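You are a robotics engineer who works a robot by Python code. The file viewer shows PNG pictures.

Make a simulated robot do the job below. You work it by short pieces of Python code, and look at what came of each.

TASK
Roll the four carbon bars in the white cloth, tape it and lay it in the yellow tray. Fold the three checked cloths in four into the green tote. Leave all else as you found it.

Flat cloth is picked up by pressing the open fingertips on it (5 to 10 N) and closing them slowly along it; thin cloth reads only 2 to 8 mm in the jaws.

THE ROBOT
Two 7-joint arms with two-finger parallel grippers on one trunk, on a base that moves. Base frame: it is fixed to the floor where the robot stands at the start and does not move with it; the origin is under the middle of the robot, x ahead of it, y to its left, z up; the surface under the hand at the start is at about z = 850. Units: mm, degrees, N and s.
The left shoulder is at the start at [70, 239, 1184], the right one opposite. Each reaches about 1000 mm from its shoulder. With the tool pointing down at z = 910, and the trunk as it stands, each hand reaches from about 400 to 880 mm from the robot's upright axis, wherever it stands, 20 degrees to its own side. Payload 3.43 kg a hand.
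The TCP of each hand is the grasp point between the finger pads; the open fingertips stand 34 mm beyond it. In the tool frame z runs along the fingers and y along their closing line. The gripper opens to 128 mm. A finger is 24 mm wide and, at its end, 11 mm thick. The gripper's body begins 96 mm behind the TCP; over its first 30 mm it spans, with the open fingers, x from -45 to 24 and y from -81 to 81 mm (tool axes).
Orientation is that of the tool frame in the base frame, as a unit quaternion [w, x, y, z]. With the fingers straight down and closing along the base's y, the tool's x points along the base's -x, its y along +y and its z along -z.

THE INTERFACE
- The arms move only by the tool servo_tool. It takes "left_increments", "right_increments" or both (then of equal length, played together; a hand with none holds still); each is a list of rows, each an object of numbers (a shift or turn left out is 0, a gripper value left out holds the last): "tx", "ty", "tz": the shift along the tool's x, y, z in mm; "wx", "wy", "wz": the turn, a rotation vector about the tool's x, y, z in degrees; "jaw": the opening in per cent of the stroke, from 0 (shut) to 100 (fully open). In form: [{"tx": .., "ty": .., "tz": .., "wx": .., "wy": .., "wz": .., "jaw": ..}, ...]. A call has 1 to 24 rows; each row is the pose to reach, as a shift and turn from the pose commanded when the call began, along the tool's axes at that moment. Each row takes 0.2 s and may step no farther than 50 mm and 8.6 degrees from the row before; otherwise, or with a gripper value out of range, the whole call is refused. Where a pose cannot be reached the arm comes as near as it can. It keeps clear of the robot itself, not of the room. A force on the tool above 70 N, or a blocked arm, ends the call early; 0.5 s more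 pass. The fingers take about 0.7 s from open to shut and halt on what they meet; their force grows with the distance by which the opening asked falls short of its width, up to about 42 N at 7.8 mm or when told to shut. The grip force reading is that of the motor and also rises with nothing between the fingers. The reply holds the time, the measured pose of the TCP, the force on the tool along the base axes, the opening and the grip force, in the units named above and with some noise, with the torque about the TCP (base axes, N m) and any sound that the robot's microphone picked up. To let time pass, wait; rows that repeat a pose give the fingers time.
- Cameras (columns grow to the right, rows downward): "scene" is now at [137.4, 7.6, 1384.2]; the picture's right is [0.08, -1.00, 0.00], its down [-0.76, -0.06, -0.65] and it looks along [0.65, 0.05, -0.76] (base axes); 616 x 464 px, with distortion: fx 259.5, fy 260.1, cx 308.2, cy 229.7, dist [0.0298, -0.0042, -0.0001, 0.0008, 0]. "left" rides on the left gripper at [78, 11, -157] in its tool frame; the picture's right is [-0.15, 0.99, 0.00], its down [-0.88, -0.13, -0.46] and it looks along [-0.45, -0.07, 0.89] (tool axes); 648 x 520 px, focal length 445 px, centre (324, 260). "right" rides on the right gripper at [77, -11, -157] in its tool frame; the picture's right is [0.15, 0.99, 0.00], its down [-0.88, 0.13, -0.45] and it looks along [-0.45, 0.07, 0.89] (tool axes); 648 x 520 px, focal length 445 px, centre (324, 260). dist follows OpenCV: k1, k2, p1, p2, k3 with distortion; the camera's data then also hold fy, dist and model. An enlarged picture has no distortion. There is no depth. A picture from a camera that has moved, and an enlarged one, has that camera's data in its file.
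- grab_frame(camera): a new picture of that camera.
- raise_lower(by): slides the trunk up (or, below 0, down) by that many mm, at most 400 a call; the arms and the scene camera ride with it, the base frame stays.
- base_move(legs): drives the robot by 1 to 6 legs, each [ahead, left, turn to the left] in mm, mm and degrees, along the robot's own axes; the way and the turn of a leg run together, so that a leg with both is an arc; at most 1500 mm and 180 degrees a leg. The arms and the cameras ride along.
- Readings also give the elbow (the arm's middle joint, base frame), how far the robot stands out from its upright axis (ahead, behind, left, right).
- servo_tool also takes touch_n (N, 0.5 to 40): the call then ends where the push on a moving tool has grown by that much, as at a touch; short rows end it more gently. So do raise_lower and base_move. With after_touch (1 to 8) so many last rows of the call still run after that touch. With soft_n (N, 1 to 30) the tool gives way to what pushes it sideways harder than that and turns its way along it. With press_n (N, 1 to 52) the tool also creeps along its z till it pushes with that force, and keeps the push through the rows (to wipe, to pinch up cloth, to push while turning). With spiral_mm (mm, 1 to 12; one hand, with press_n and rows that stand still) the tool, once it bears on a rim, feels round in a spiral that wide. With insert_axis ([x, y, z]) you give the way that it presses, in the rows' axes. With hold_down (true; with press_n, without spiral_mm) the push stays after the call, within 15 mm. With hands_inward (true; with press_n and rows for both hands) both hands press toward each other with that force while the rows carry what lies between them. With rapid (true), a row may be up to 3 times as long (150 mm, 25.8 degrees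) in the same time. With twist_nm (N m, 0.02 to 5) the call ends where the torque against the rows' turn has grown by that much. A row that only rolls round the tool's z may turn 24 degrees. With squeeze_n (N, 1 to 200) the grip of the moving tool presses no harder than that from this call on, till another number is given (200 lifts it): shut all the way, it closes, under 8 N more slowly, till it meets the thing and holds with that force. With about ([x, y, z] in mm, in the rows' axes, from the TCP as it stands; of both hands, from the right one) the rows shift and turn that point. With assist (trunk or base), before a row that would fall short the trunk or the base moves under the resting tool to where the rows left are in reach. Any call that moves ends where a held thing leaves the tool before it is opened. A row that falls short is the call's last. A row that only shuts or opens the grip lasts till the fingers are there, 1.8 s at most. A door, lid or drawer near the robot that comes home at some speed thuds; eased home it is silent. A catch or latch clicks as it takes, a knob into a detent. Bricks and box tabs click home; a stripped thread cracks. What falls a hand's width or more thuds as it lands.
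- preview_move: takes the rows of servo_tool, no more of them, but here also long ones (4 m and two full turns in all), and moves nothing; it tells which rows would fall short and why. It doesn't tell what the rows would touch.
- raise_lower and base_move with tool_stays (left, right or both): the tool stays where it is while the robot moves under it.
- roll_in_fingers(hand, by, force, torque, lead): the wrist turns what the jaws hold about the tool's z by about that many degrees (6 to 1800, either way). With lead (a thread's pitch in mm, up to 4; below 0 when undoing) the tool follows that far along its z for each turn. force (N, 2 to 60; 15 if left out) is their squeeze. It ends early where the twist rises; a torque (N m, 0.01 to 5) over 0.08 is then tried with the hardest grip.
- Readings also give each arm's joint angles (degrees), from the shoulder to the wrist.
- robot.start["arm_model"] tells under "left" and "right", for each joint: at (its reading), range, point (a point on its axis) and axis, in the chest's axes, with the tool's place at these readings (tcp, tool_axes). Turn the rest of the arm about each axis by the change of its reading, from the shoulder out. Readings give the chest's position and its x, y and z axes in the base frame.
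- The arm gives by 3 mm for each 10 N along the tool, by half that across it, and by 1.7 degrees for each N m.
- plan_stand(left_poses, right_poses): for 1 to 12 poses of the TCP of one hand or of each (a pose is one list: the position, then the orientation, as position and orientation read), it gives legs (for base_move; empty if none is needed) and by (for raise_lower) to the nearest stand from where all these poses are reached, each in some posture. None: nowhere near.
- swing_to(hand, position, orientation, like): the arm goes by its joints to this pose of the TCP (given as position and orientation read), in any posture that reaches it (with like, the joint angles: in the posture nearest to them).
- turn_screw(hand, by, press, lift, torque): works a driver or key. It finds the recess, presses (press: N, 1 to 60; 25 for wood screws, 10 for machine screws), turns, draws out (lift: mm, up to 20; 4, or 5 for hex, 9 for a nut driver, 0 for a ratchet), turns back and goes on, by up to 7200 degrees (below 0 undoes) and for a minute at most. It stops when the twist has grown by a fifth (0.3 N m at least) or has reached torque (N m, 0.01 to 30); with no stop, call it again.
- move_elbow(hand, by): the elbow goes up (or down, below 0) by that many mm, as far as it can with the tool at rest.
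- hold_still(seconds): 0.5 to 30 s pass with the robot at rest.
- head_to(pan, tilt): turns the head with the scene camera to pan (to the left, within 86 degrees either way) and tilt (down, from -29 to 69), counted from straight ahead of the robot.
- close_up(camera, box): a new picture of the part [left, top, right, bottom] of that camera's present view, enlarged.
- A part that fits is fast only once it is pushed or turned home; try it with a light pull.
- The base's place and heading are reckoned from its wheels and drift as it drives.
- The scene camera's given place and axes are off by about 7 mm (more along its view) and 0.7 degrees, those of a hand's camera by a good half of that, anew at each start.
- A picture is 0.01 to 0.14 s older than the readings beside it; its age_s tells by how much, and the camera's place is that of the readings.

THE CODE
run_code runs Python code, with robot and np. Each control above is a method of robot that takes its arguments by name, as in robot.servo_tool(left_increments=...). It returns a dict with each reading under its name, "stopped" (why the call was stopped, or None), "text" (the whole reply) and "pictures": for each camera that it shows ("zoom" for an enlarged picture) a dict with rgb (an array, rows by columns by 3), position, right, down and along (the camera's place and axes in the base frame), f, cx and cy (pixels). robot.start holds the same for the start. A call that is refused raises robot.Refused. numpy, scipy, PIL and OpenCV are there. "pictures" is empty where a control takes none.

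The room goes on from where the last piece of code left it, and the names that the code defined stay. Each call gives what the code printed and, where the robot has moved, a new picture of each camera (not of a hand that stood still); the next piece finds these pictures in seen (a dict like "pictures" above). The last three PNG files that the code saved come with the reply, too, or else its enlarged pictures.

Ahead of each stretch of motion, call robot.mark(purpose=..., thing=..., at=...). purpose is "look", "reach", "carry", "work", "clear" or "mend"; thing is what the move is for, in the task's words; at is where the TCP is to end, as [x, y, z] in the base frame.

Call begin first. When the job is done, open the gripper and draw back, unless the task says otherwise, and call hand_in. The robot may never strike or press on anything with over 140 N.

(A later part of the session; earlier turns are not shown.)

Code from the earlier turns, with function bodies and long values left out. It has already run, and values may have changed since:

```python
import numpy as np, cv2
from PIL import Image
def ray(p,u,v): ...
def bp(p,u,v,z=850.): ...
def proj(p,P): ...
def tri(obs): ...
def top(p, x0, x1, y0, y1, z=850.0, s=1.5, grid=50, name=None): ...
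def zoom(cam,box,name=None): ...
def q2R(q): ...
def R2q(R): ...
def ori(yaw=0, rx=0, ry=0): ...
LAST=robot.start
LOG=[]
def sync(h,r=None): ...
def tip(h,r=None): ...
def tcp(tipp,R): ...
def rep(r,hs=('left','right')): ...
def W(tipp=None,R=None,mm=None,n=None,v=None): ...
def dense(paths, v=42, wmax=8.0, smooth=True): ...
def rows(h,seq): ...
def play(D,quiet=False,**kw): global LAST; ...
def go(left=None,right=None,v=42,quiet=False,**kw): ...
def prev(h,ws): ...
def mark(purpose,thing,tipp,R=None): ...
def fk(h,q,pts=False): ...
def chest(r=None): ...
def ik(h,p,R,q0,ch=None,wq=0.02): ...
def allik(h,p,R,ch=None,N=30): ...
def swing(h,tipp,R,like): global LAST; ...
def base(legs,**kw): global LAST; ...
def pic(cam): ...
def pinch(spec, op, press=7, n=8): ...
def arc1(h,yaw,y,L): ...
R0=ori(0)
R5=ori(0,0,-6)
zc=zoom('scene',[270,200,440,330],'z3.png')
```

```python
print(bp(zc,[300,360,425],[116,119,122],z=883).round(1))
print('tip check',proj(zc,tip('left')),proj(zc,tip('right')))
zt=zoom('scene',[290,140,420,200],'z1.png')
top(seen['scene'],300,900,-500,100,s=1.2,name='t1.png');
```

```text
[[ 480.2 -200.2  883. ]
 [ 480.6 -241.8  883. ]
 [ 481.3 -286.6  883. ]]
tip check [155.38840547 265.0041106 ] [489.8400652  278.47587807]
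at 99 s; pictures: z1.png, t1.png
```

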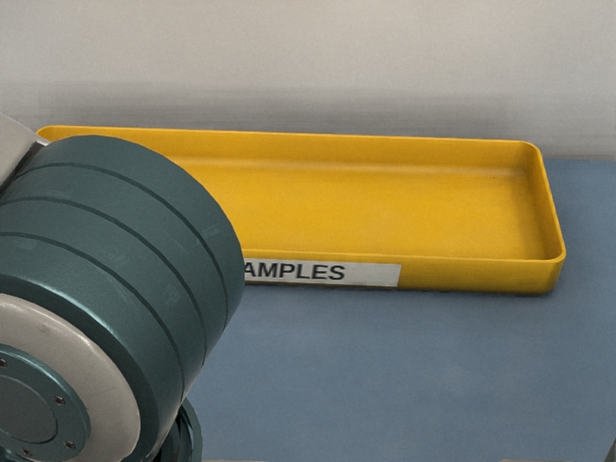

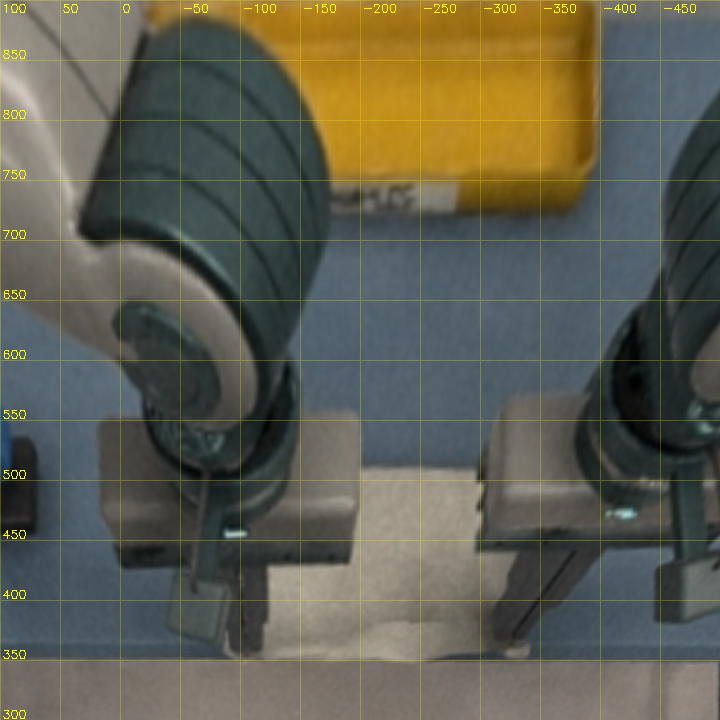

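```python
go(left=[W([349,-108,868],R5,v=15)],right=[W([355,-306,868],R5,v=15)],quiet=True)
mark('clear','white cloth',[360,-300,930],R0)
go(left=[W([349,-101,869],R5,16,n=3),W([352,-98,905],R5,22)],right=[W([355,-313,869],R5,16,n=3),W([358,-314,905],R5,22)],quiet=True)
Rg=ori(-90.5)
mark('reach','white cloth',[468,-203,855],Rg)
r=go(left=[W([440,0,960],ori(0),30),W([520,25,965],ori(0))],right=[W([420,-270,935],ori(-40),50),W([467,-203,915],Rg,64)])
top(pic('right'),330,560,-360,-40,z=880,s=2.5,grid=20,name='t1.png');zoom('scene',[270,200,440,320],'z3.png');
```

```text
t 105.5 stopped None
  left tip [519.4  24.6 965.6] err [-0.7 -0.3  0.6] 0.3 F [-0.2, 0.0, 0.1] open 28.9 grip 0.0 J [103, 34, -99, 103, 100, -86, 68]
  right tip [ 465.6 -203.   915.8] err [-1.4  0.1  0.8] 0.2 F [0.2, 0.5, 0.1] open 64.8 grip 0.0 J [111, 23, -117, 110, -77, 67, -9]
at 106 s; pictures: scene, right, left, t1.png, z3.png
```

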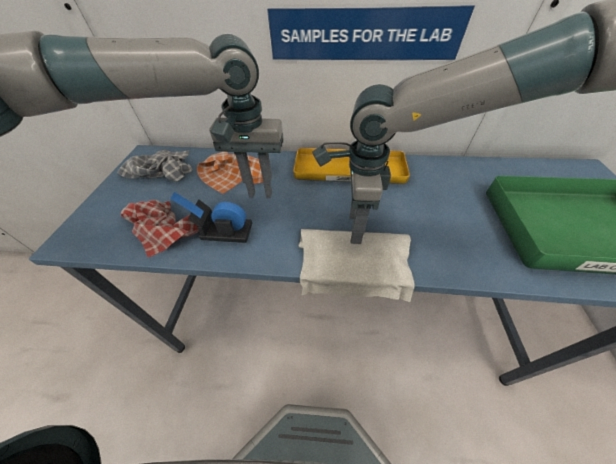

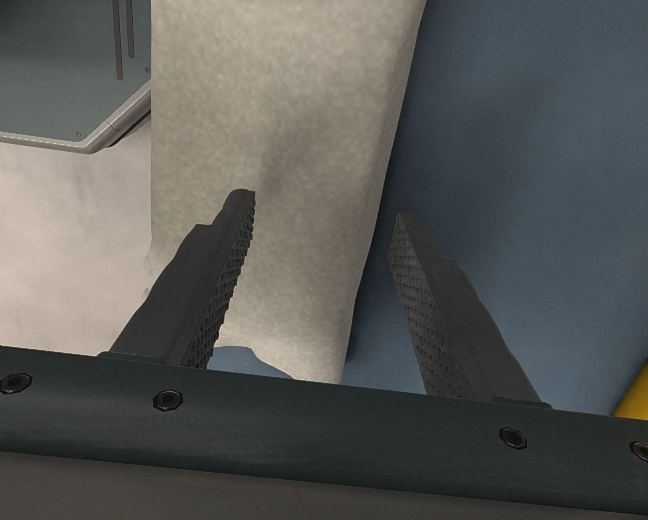

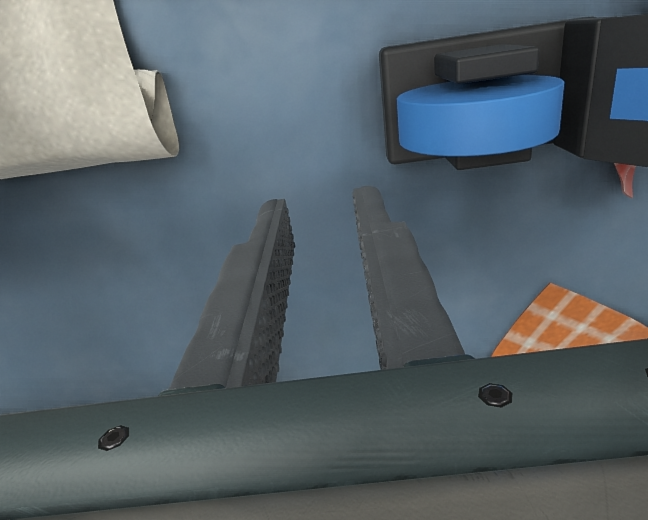

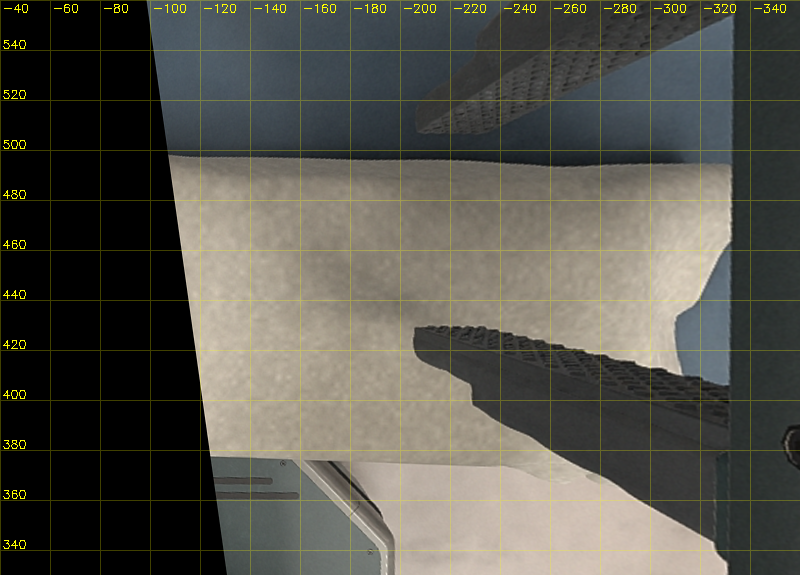

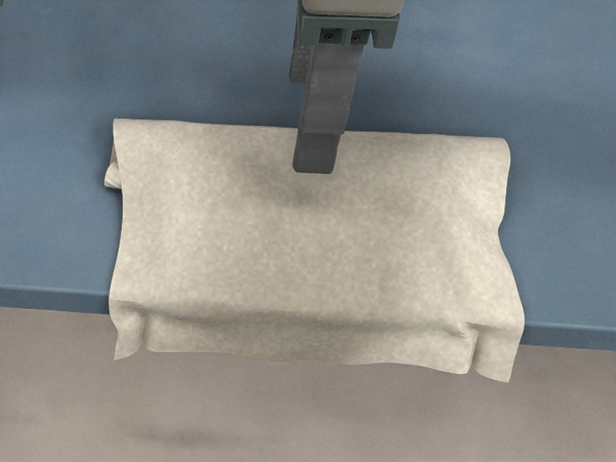

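```python
P5=dict(seen)
go(right=[W([472,-203,885],Rg,v=25),W([472,-203,864],Rg,v=12)],quiet=True)
r=go(right=[W([472,-203,853.5],Rg,n=4)],touch_n=4)
r=go(right=[W([471,-203,tip('right')[2]],Rg,44,n=3),W(mm=0),W(n=3)],squeeze_n=25)
zoom('scene',[270,200,440,320],'z3.png');
```

```text
t 108.1 stopped None
  right tip [ 471.3 -203.   854.4] err [-0.7  0.1  0.9] 0.2 F [0.1, -0.3, 0.8] open 64.8 grip 0.1 J [105, 22, -119, 108, -83, 64, -8]
t 111.9 stopped None
  right tip [ 468.6 -202.9  854.9] err [-2.2  0.2  0.5] 0.4 F [8.2, 0.4, 6.7] open 36.6 grip 20.7 J [106, 21, -120, 109, -83, 63, -8]
at 112 s; pictures: scene, right, z3.png
```

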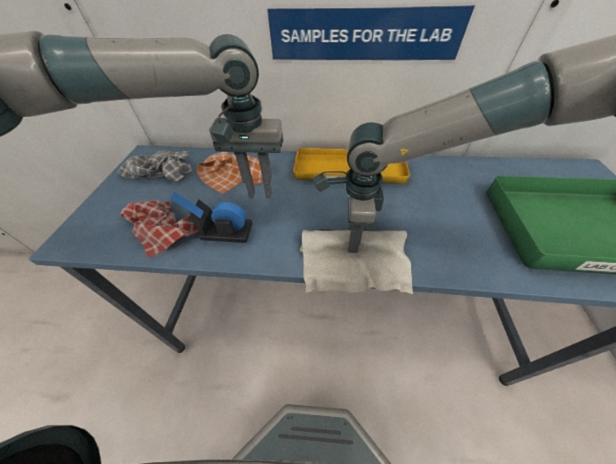

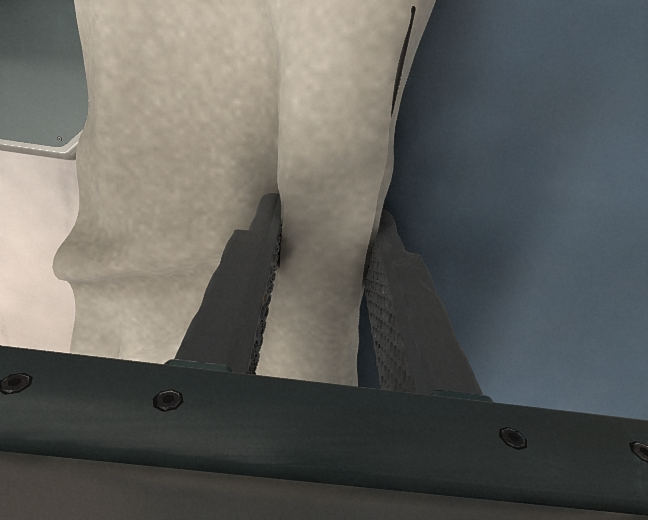

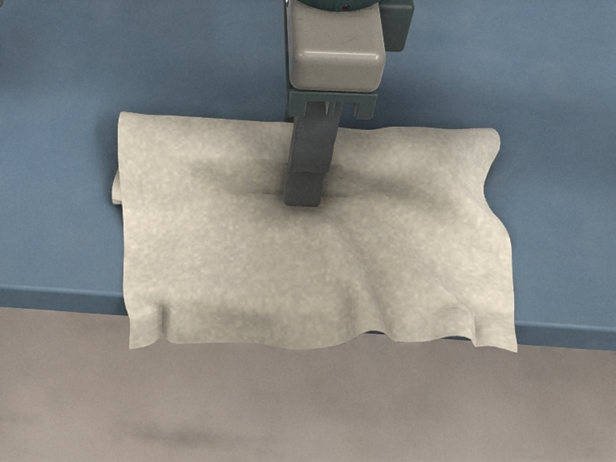

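```python
mark('work','white cloth',[560,-203,856],Rg)
r=go(right=[W([470,-203,875],Rg,v=10),W([500,-203,935],v=25),W([590,-203,985],v=35),W([680,-203,985],v=35)])
zoom('scene',[280,100,440,230],'z3.png');
```

```text
t 115.2 stopped None
  right tip [ 678.5 -202.1  986. ] err [-1.5  1.   1. ] 0.3 F [-0.3, -0.9, -2.6] open 35.5 grip 23.9 J [106, 10, -111, 57, -67, 83, -46]
at 115 s; pictures: scene, right, z3.png
```

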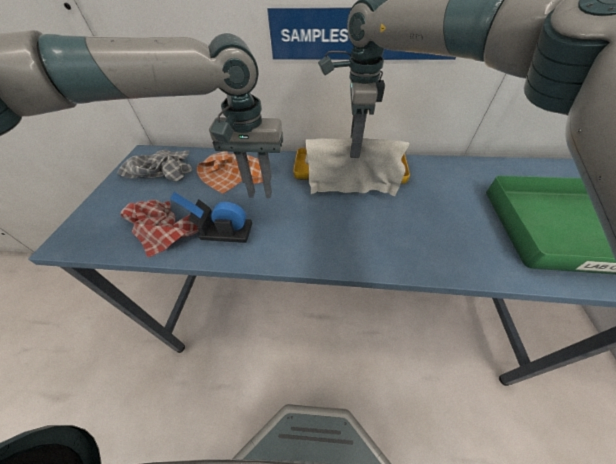

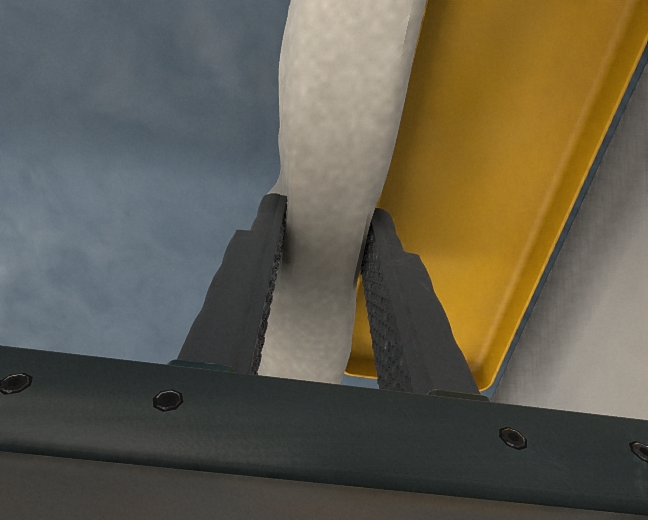

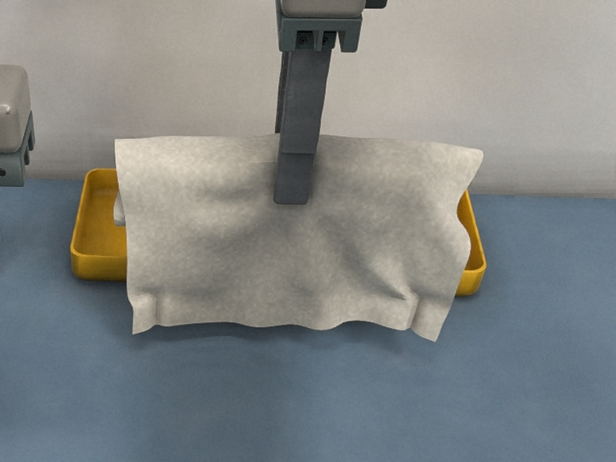

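```python
zs=zoom('scene',[280,100,440,230])
def bpx(p,u,v,x):
    d=ray(p,u,v);o=np.array(p['position']);return o+d*((x-o[0])/d[:,0])[:,None]
print(bpx(zs,[133,260,340,436],[333,326,323,340],655).round())
r=go(right=[W([668,-203,955],v=25),W([620,-203,910],v=25),W([575,-203,874],v=22),W([555,-203,864],v=15)])
r=go(right=[W([552,-203,853],n=6)],touch_n=4)
zoom('scene',[280,150,440,270],'z3.png');
```

```text
[[ 655.  -83.  847.]
 [ 655. -189.  862.]
 [ 655. -254.  870.]
 [ 655. -335.  856.]]
t 120.0 stopped None
  right tip [ 553.9 -203.2  865. ] err [-1.2 -0.2  1. ] 0.3 F [0.4, 0.4, -0.8] open 35.1 grip 23.3 J [104, 19, -118, 92, -77, 67, -22]
STOP: stopped in row 4 (right hand): the force on the tool changed by as much as was asked; the commanded pose now lies on the row's line, as far along as the tool got
t 121.4 stopped stopped in row 4 (right hand): the force on the tool changed by as much as was asked; the commanded pose now lies on the row's line, as far along as the tool got
  right tip [ 553.6 -202.4  864.1] err [0. 0. 0.] 0.0 F [0.3, -1.1, -1.0] open 35.1 grip 22.8 J [104, 19, -118, 92, -77, 67, -22]
at 122 s; pictures: scene, right, z3.png
```

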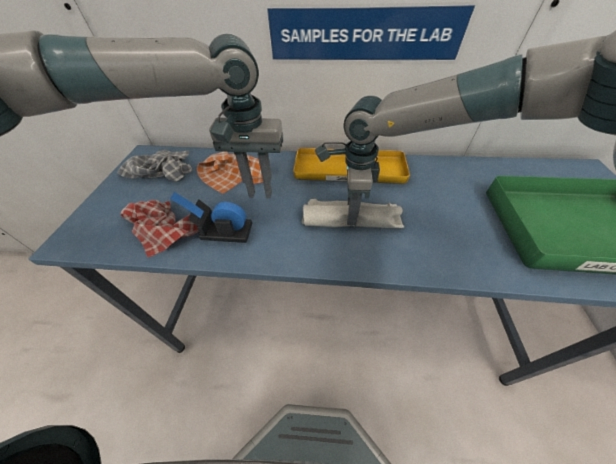

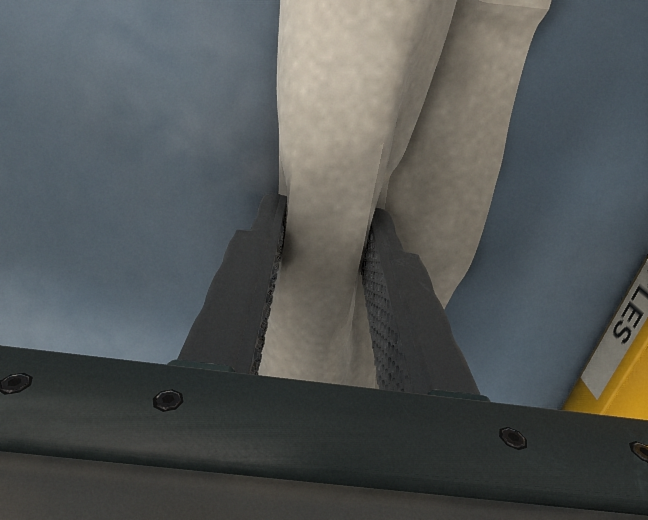

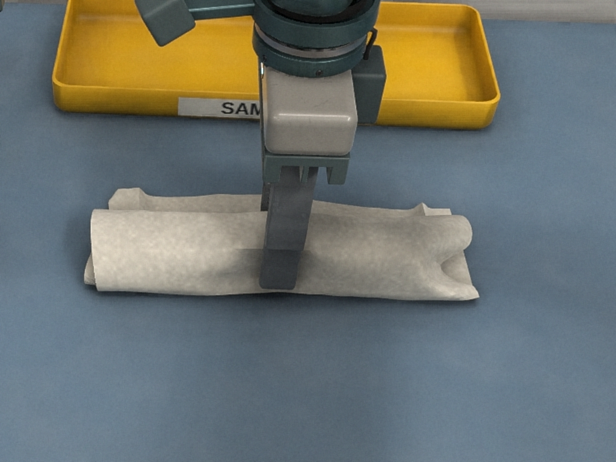

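```python
top(seen['right'],480,700,-360,-60,z=852,s=2.5,grid=20,name='t1.png');z=zoom('scene',[295,185,415,240],'z1.png');zl_=zoom('left',[0,100,260,320],'z2.png')
```

```text
at 122 s; pictures: t1.png, z1.png, z2.png
```

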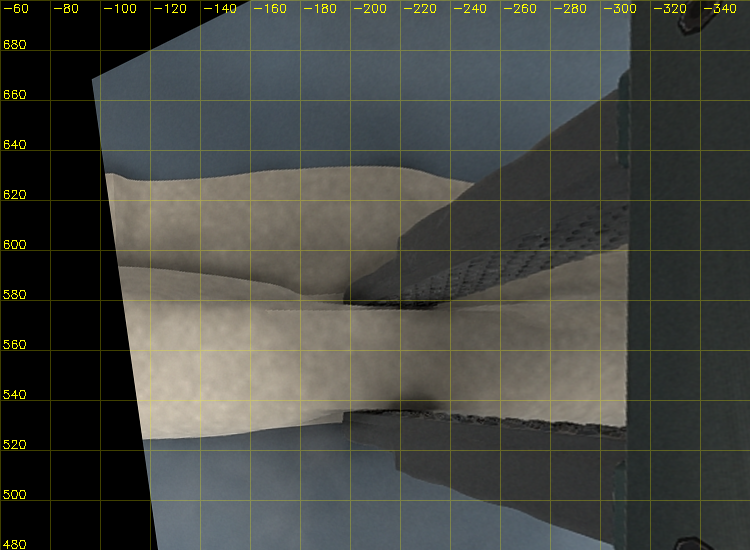

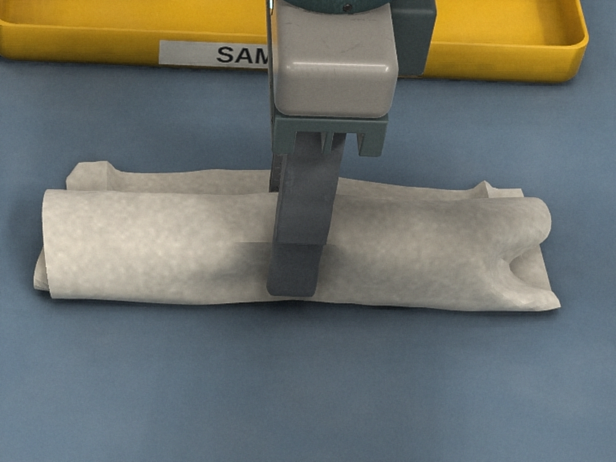

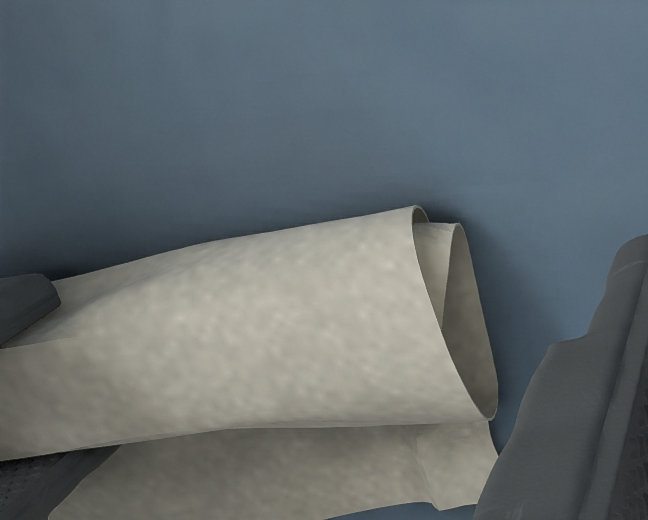

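```python
print(tri([(z,45,190),(zl_,490,420)]),tri([(z,51,297),(zl_,416,206)]),tri([(z,35,288),(zl_,458,224)]))
print(LAST['right_ft_torque'],LOG[-3]['right_ft_torque'],LOG[-4]['right_ft_torque'])
r=go(right=[W([552,-202.5,854],n=8)],touch_n=7)
print(r['right_ft_torque'])
z=zoom('scene',[295,185,415,240],'z1.png');zl_=zoom('left',[0,100,260,320],'z2.png')
```

```text
(array([585.1, -70.3, 871.9]), [2.5, 2.5]) (array([519.9, -78.6, 857.1]), [1.8, 1.8]) (array([528.2, -69.3, 853.8]), [1.6, 1.6])
[0.18, 0.0, 0.01] [0.16, -0.11, 0.02] [0.0, 1.04, -0.02]
STOP: stopped in row 5 (right hand): the force on the tool changed by as much as was asked; the commanded pose now lies on the row's line, as far along as the tool got
t 122.9 stopped stopped in row 5 (right hand): the force on the tool changed by as much as was asked; the commanded pose now lies on the row's line, as far along as the tool got
  right tip [ 554.3 -202.2  864. ] err [0. 0. 0.] 0.0 F [-0.2, 0.4, -1.1] open 35.1 grip 22.7 J [103, 19, -118, 92, -77, 67, -22]
[-0.09, -0.1, 0.02]
at 123 s; pictures: scene, z1.png, z2.png
```

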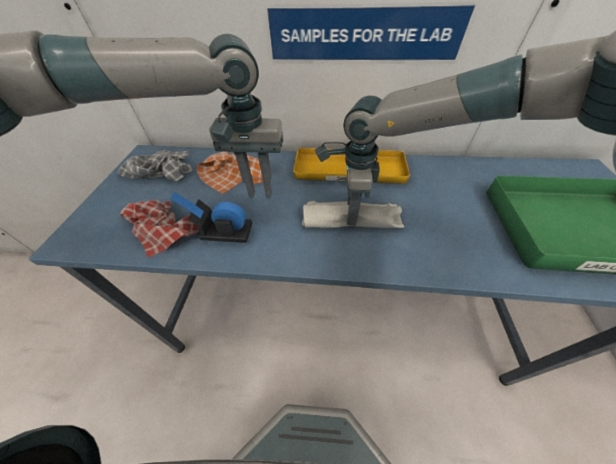

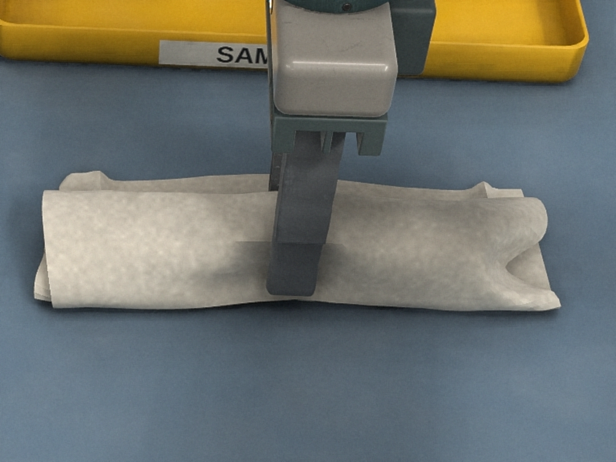

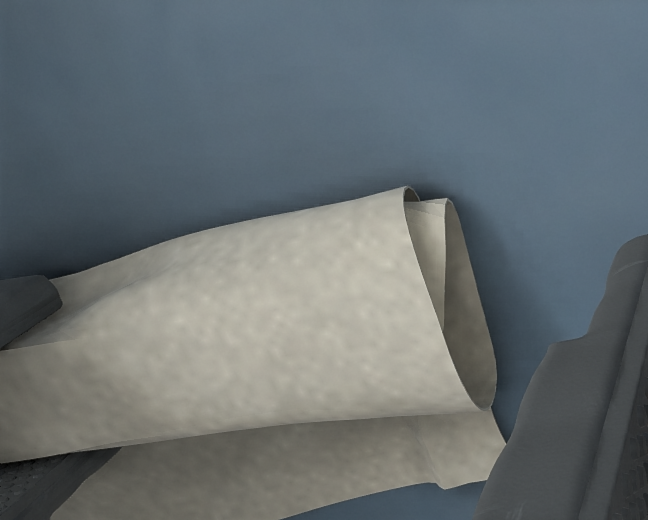

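```python
mark('clear','white cloth',[570,-215,925],Rg)
r=go(right=[W(mm=44,n=3),W([554,-202,866],Rg,56,n=2),W([556,-203,925],Rg,56,v=30)])
z=zoom('scene',[295,185,415,240],'z1.png');zl_=zoom('left',[0,100,260,320],'z2.png');top(pic('right'),480,700,-360,-60,z=860,s=2.5,grid=20,name='t1.png');
```

```text
t 129.8 stopped None
  right tip [ 555.1 -203.3  924.6] err [-0.9 -0.3 -0.4] 0.1 F [-0.6, -0.6, 0.1] open 56.6 grip 0.0 J [108, 20, -115, 92, -74, 72, -24]
at 130 s; pictures: scene, right, z1.png, z2.png, t1.png
```

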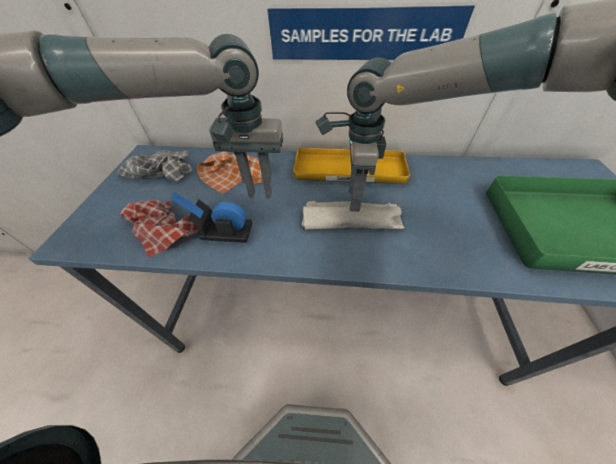

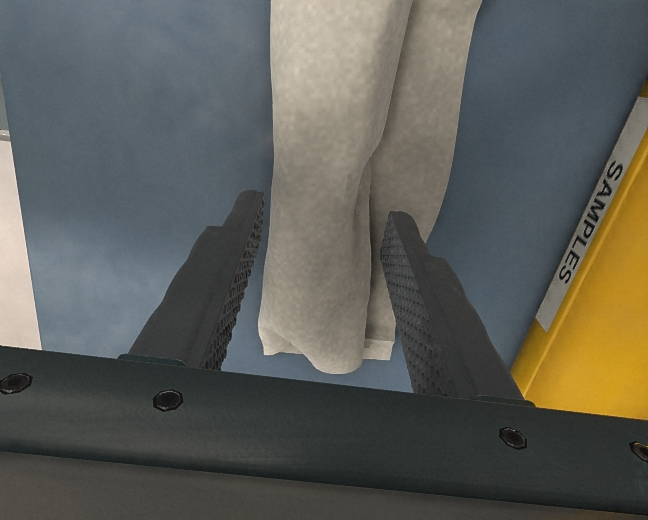

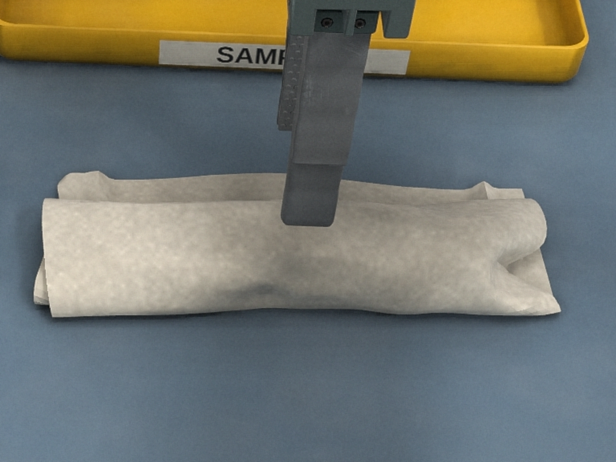

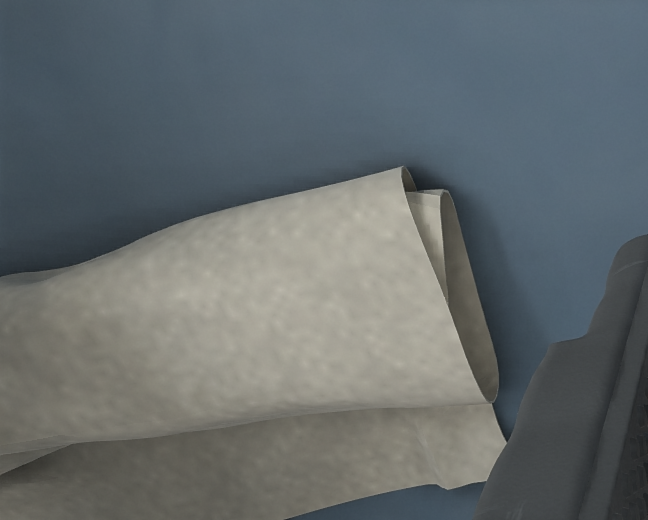

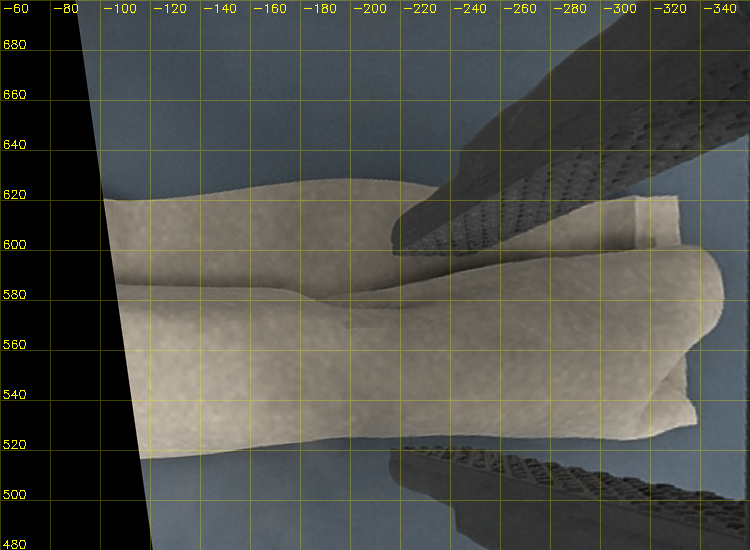

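```python
mark('reach','white cloth',[620,-100,851],R0)
r=go(left=[W([590,-20,935],R0,34),W([618,-95,900],R0,34)],right=[W([600,-300,925],ori(-25),34),W([618,-313,900],R0,34)])
top(pic('left'),500,700,-230,-20,z=851,s=3,grid=20,name='t1.png');top(pic('right'),500,700,-400,-190,z=851,s=3,grid=20,name='t2.png');
```

```text
t 133.7 stopped None
  left tip [617.6 -95.3 901.2] err [-0.4 -0.2  1.2] 0.3 F [-0.7, 0.0, 0.7] open 31.8 grip 0.0 J [95, 13, -100, 74, 97, -83, 59]
  right tip [ 617.2 -314.2  899.6] err [-0.7 -1.3 -0.4] 0.3 F [0.0, -0.6, 0.0] open 34.4 grip 0.1 J [100, 29, -109, 82, -79, 78, -130]
at 134 s; pictures: scene, right, left, t1.png, t2.png
```

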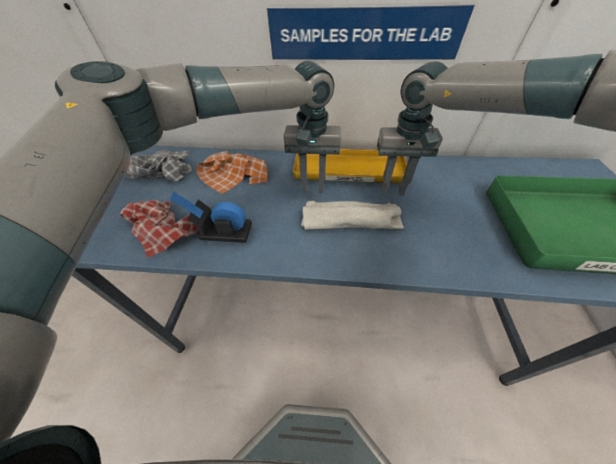

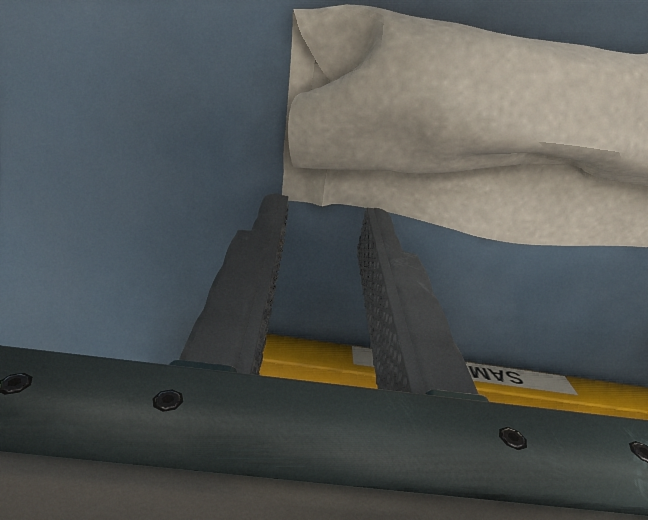

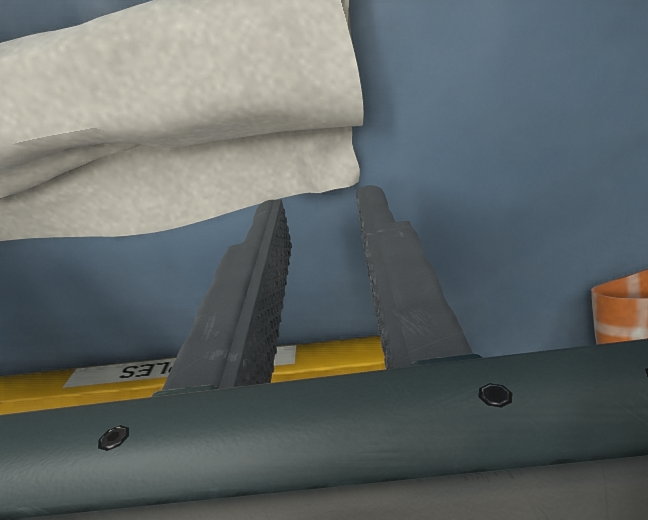

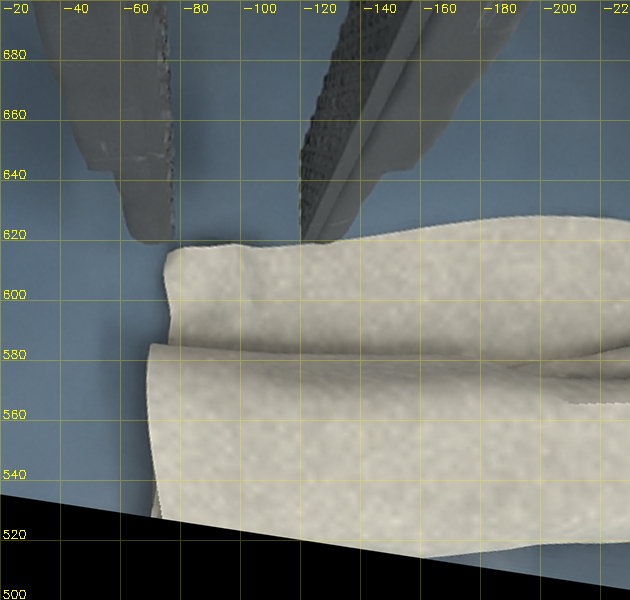

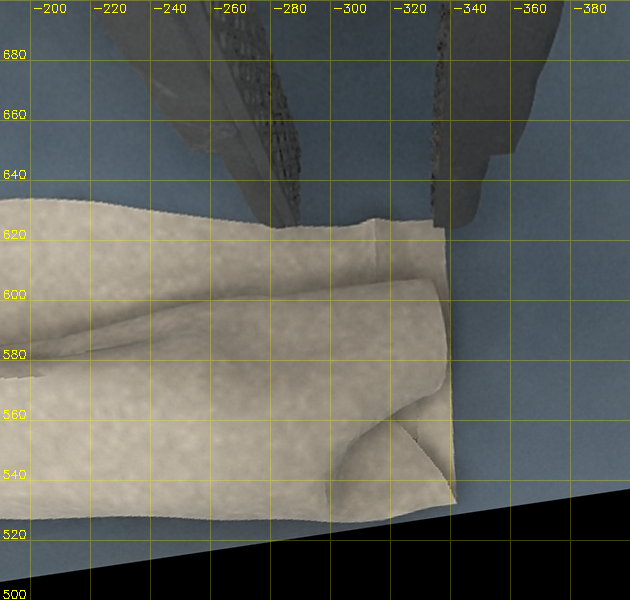

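```python
Lc,Rc=seen['left'],seen['right']
print('top bar edge',tri([(Lc,15,144),(Rc,542,142)]),tri([(Lc,97,128),(Rc,616,152)]))
print('crease',tri([(Lc,125,145),(Rc,645,168)]))
go(left=[W([617,-103,870],R0,v=25),W([617,-103,851],R0,n=4)],right=[W([620.5,-310,870],R0,v=25),W([620.5,-310,852],R0,n=4)],squeeze_n=200)
r=pinch({'left':[0,-14,0],'right':[0,15,0]},34)
```

```text
top bar edge (array([ 565.6, -225.4,  894. ]), [3.1, 3.1]) (array([ 565.2, -188.8,  890.4]), [3.4, 3.4])
crease (array([ 571.4, -176.4,  895.8]), [1.4, 1.4])
t 135.4 stopped None
  left tip [ 616.2 -103.   851.6] err [-0.8  0.   0.6] 0.2 F [0.2, 0.5, 0.7] open 31.8 grip 0.1 J [92, 12, -102, 72, 95, -79, 60]
  right tip [ 620.1 -310.6  852.1] err [-0.4 -0.7  0.1] 0.2 F [-0.5, -0.2, 1.1] open 34.4 grip 0.1 J [97, 28, -111, 81, -81, 73, -130]
t 138.4 stopped None
  left tip [ 616.2 -116.9  851.3] err [-0.9  0.   0.3] 0.3 F [-0.6, 2.3, 6.4] open 1.9 grip 9.3 J [91, 10, -102, 71, 95, -80, 60]
  right tip [ 619.9 -296.4  851.8] err [-0.7 -1.3 -0.2] 0.3 F [-0.8, -2.1, 7.7] open 2.2 grip 5.5 J [97, 26, -111, 80, -81, 73, -128]
at 138 s; pictures: scene, right, left
```

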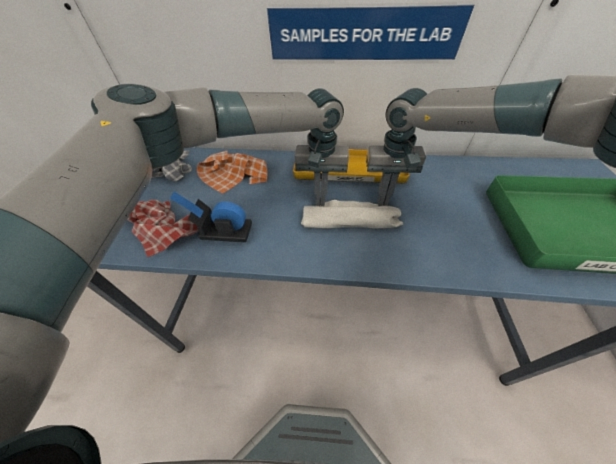

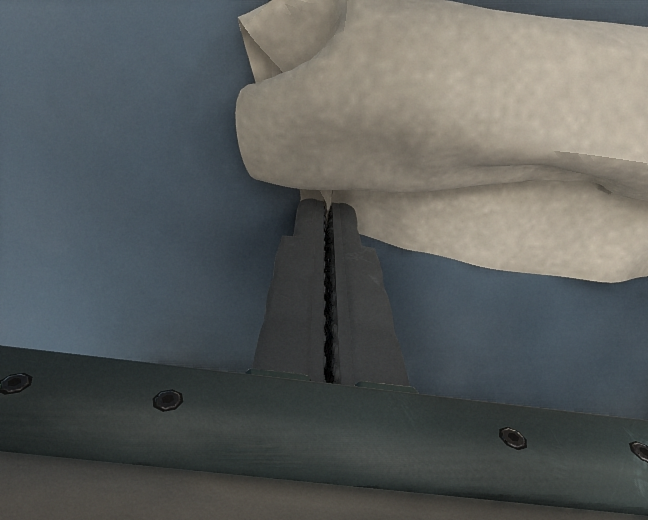

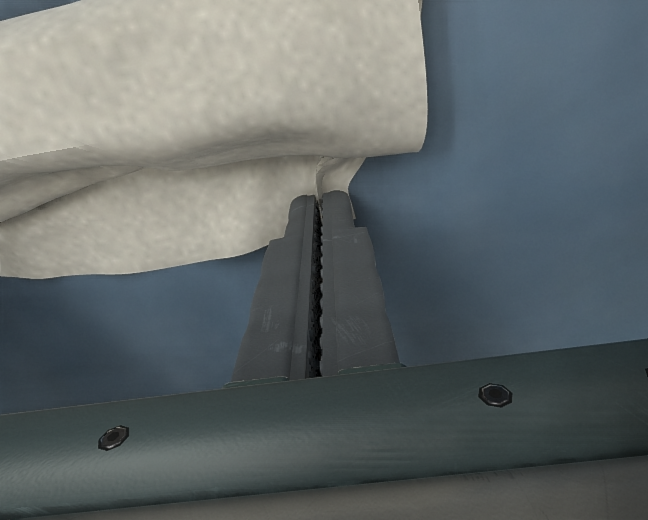

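```python
def wE(E,th,yaw=0,sgn=1,mm=0,n=None,v=None):
    R=ori(yaw,0,th);return W(np.array(E,float)-sgn*R.apply([12,0,0]),R,mm,n=n,v=v)
aL=[wE([601,-115,866],-10,n=2),wE([592,-112,882],-25),wE([580,-110,892],-40),wE([568,-110,894],-50)]
aR=[wE([606,-298,866],-10,n=2),wE([597,-300,882],-25),wE([585,-302,892],-40),wE([573,-302,894],-50)]
p1=prev('left',aL);p2=prev('right',aR)
if 'every row' in p1['text'] and 'every row' in p2['text']:
    mark('work','white cloth',aL[-1]['p'],aL[-1]['R'])
    r=go(left=aL,right=aR)
    z=zoom('scene',[295,180,415,240],'z1.png')
```

```text
left every row is in reach
right every row is in reach
t 140.5 stopped None
  left tip [ 575.3 -110.6  899.6] err [-0.5 -0.3 -3.6] 0.6 F [-0.6, 0.0, 0.5] open 1.9 grip 9.3 J [95, 16, -114, 120, 34, -86, 117]
  right tip [ 580.7 -301.4  899.7] err [ 0.   0.5 -3.4] 0.2 F [0.5, 0.7, -0.4] open 2.2 grip 5.4 J [97, 38, -119, 129, -153, 77, -72]
at 141 s; pictures: scene, right, left, z1.png
```

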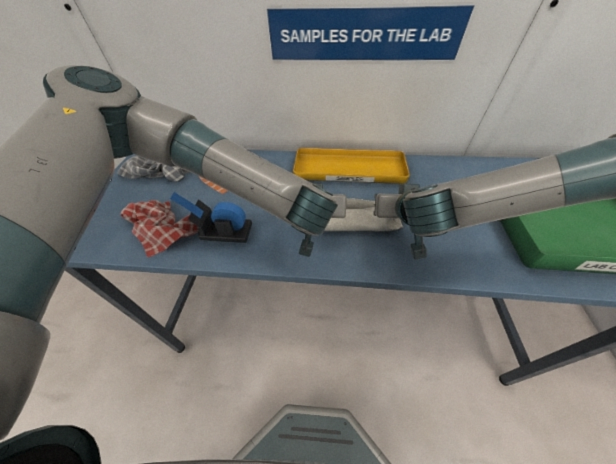

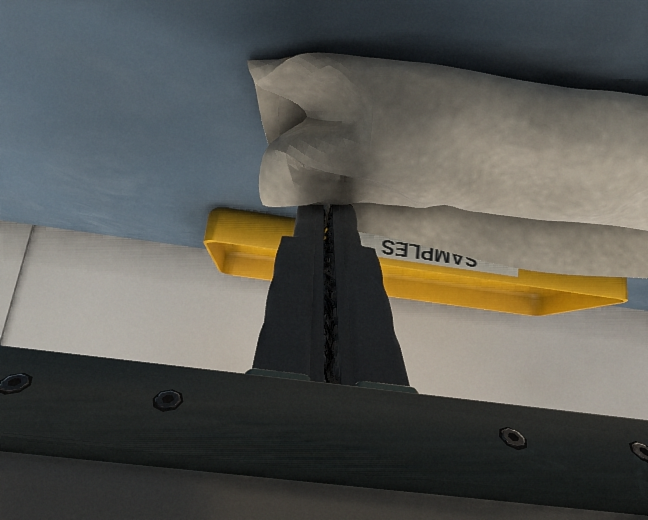

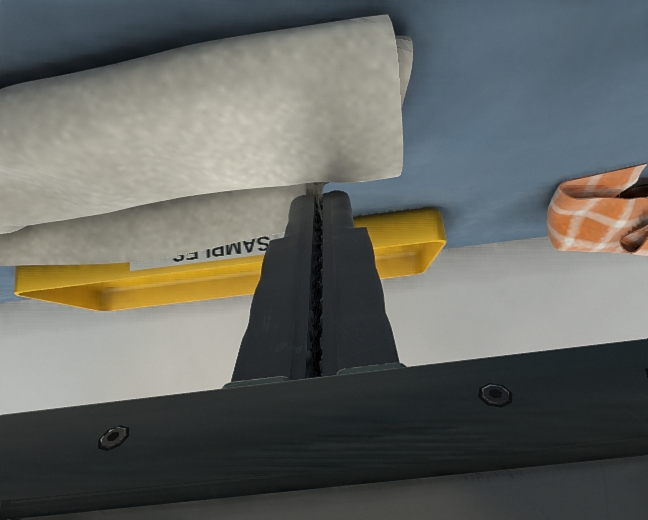

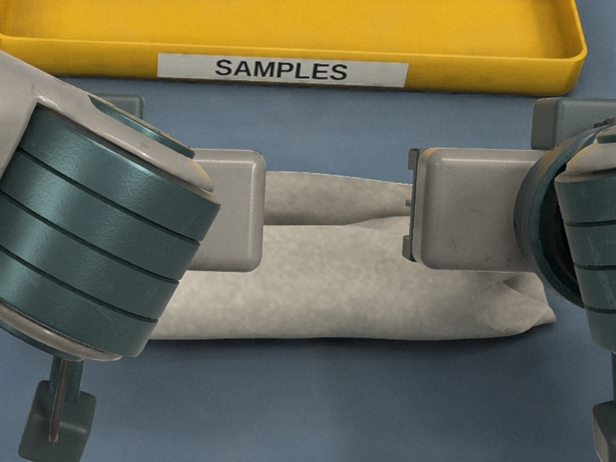

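```python
def aty(p,u,v,y):
    d=ray(p,u,v);o=np.array(p['position']);return (o+d*((y-o[1])/d[:,1])[:,None])
def xz(obs):
    # edge running along y: intersect the views in the x-z plane
    A=[];b=[]
    for p,u,v in obs:
        d=ray(p,u,v)[0];o=np.array(p['position']);n=np.array([d[2],-d[0]]);n/=np.linalg.norm(n);A.append(n);b.append(n@o[[0,2]])
    X=np.linalg.lstsq(np.array(A),np.array(b),rcond=None)[0]
    ys=[round(float(p['position'][1]+ray(p,u,v)[0][1]*(X[0]-p['position'][0])/ray(p,u,v)[0][0])) for p,u,v in obs]
    return X.round(1),ys
Lc,Rc=seen['left'],seen['right']
print('flap edge',xz([(z,300,172),(Lc,110,261),(Rc,560,273)]))
print('roll top',xz([(z,300,225),(Lc,110,213),(Rc,560,222)]))
zoom('left',[150,120,450,300],'z1.png');zoom('right',[200,100,500,300],'z2.png');
```

```text
flap edge (array([579.3, 906.4]), [-203, -217, -189])
roll top (array([556.1, 890.9]), [-204, -203, -204])
at 141 s; pictures: z1.png, z2.png
```

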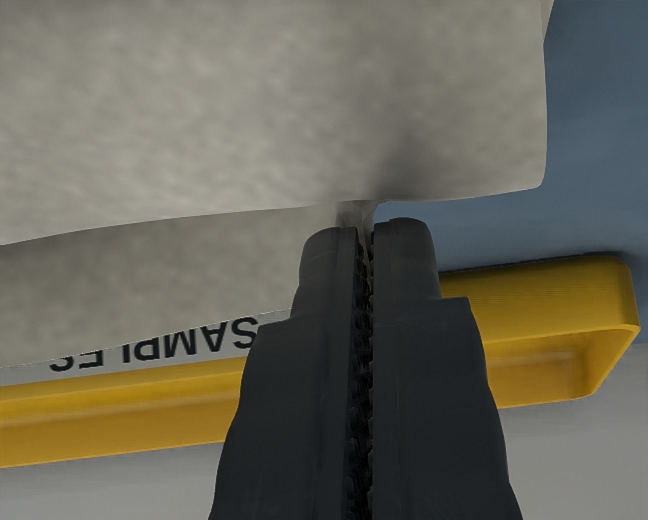

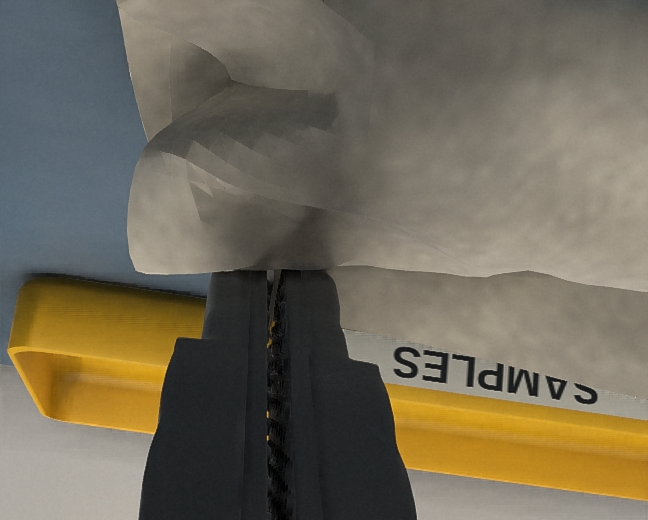

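```python
aL=[wE([560,-108,901],-52,n=2),wE([548,-107,901],-55,n=2),wE([540,-107,899],-55,n=2)]
aR=[wE([565,-304,902],-52,n=2),wE([553,-305,902],-55,n=2),wE([545,-305,900],-55,n=2)]
mark('work','white cloth',aL[-1]['p'],aL[-1]['R'])
r=go(left=aL,right=aR)
z=zoom('scene',[295,180,415,240],'z1.png')
```

```text
t 142.3 stopped None
  left tip [ 547.2 -107.5  905.6] err [ 0.4 -0.4 -3.1] 0.3 F [-0.6, -0.6, 0.1] open 2.2 grip 8.7 J [95, 14, -116, 126, 29, -94, 122]
  right tip [ 551.8 -304.3  906. ] err [ 0.1  0.4 -3.6] 0.6 F [1.2, 2.2, -1.2] open 2.2 grip 5.8 J [95, 39, -120, 135, -162, 84, -68]
at 142 s; pictures: scene, right, left, z1.png
```

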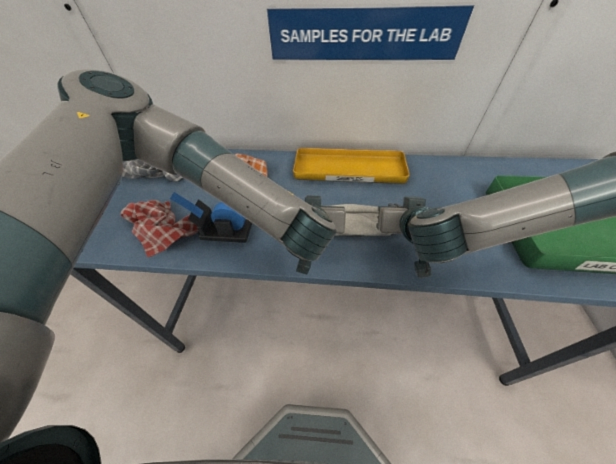

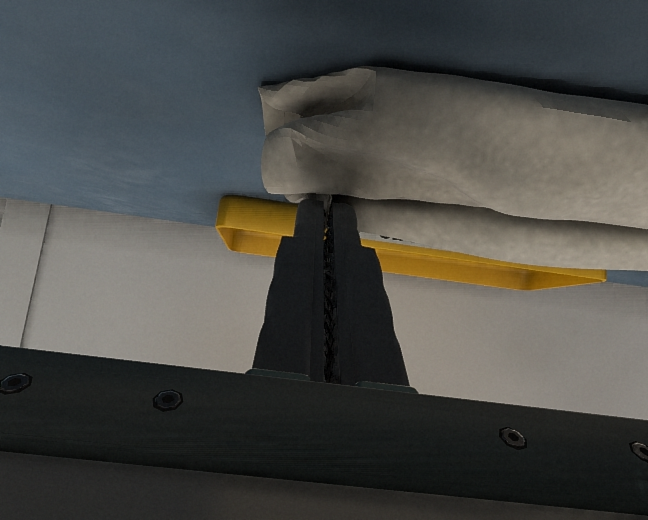

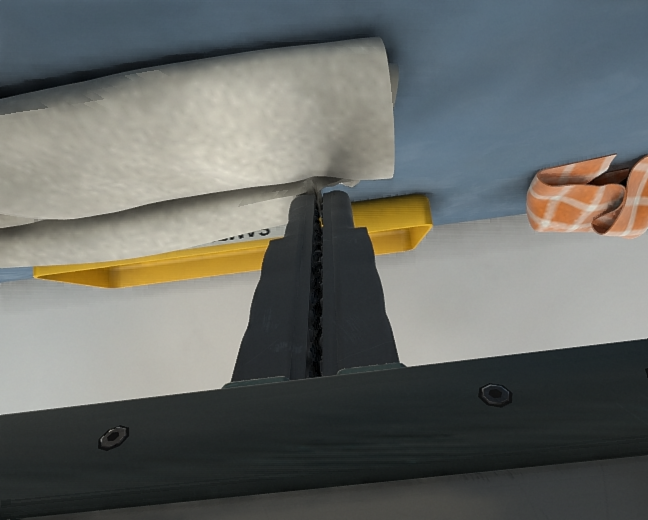

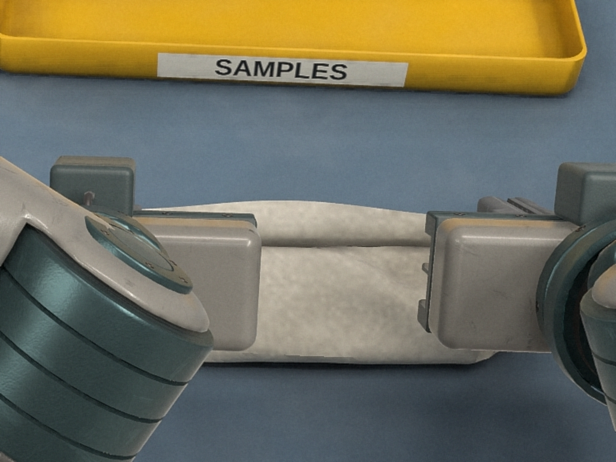

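```python
Lc,Rc=seen['left'],seen['right']
print('flap edge',xz([(z,300,200),(Lc,90,262),(Rc,560,264)]))
print('roll top',xz([(z,300,247),(Lc,90,217),(Rc,560,218)]))
print('near bar edge',xz([(z,310,356),(Lc,90,101),(Rc,580,114)]))
print('near silhouette',bp(z,310,364,z=858))
def br(p,name,g=0.6):
    Image.fromarray((255*(p['rgb']/255.)**g).astype(np.uint8)).save(name)
br(zoom('left',[0,30,420,300]),'z1.png');br(zoom('right',[230,50,648,300]),'z2.png');
```

```text
flap edge (array([554.9, 909.5]), [-202, -226, -188])
roll top (array([539.4, 891.5]), [-204, -216, -199])
near bar edge (array([486.2, 869.4]), [-210, -181, -227])
near silhouette [ 490.63798269 -211.28261841  858.        ]
at 143 s; pictures: z1.png, z2.png
```

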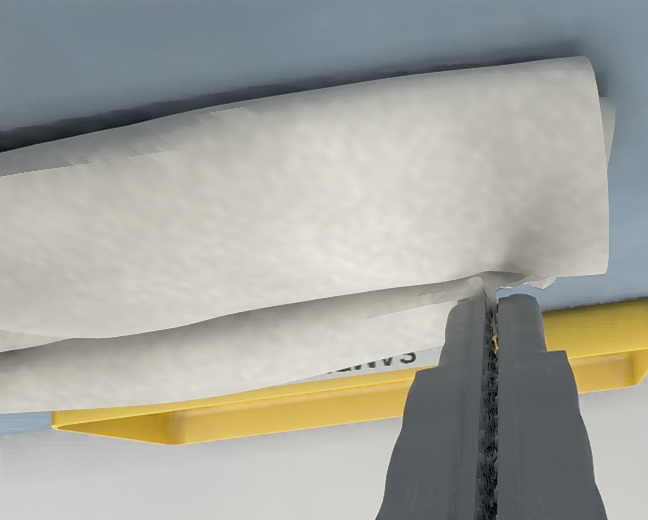

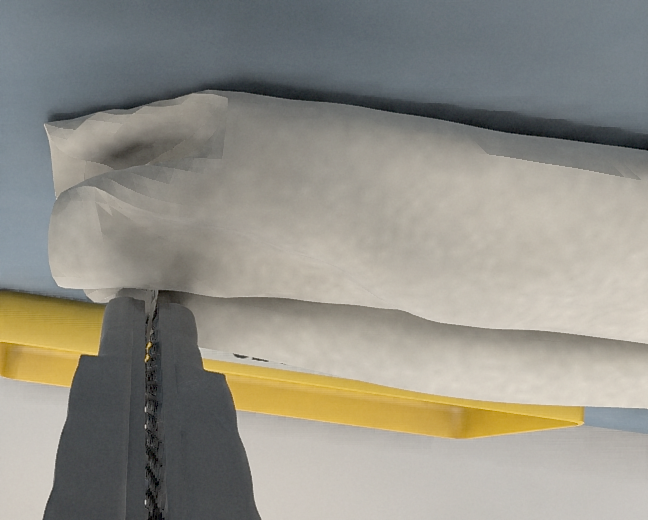

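```python
aL=[wE([538,-108,918],-50,n=3),wE([530,-108,940],-42,n=3)]
aR=[wE([542,-304,919],-50,n=3),wE([534,-304,941],-42,n=3)]
r=go(left=aL,right=aR)
z=zoom('scene',[295,180,415,250],'z1.png')
```

```text
t 144.8 stopped None
  left tip [ 539.1 -108.   945.2] err [ 0.2  0.  -2.8] 0.3 F [-0.6, -0.4, -0.4] open 1.9 grip 9.3 J [101, 18, -108, 124, 50, -86, 113]
  right tip [ 543.2 -303.3  945.1] err [ 0.3  0.5 -3.9] 0.3 F [0.5, 1.0, -0.8] open 2.2 grip 5.7 J [105, 40, -115, 133, -136, 76, -77]
at 145 s; pictures: scene, right, left, z1.png
```

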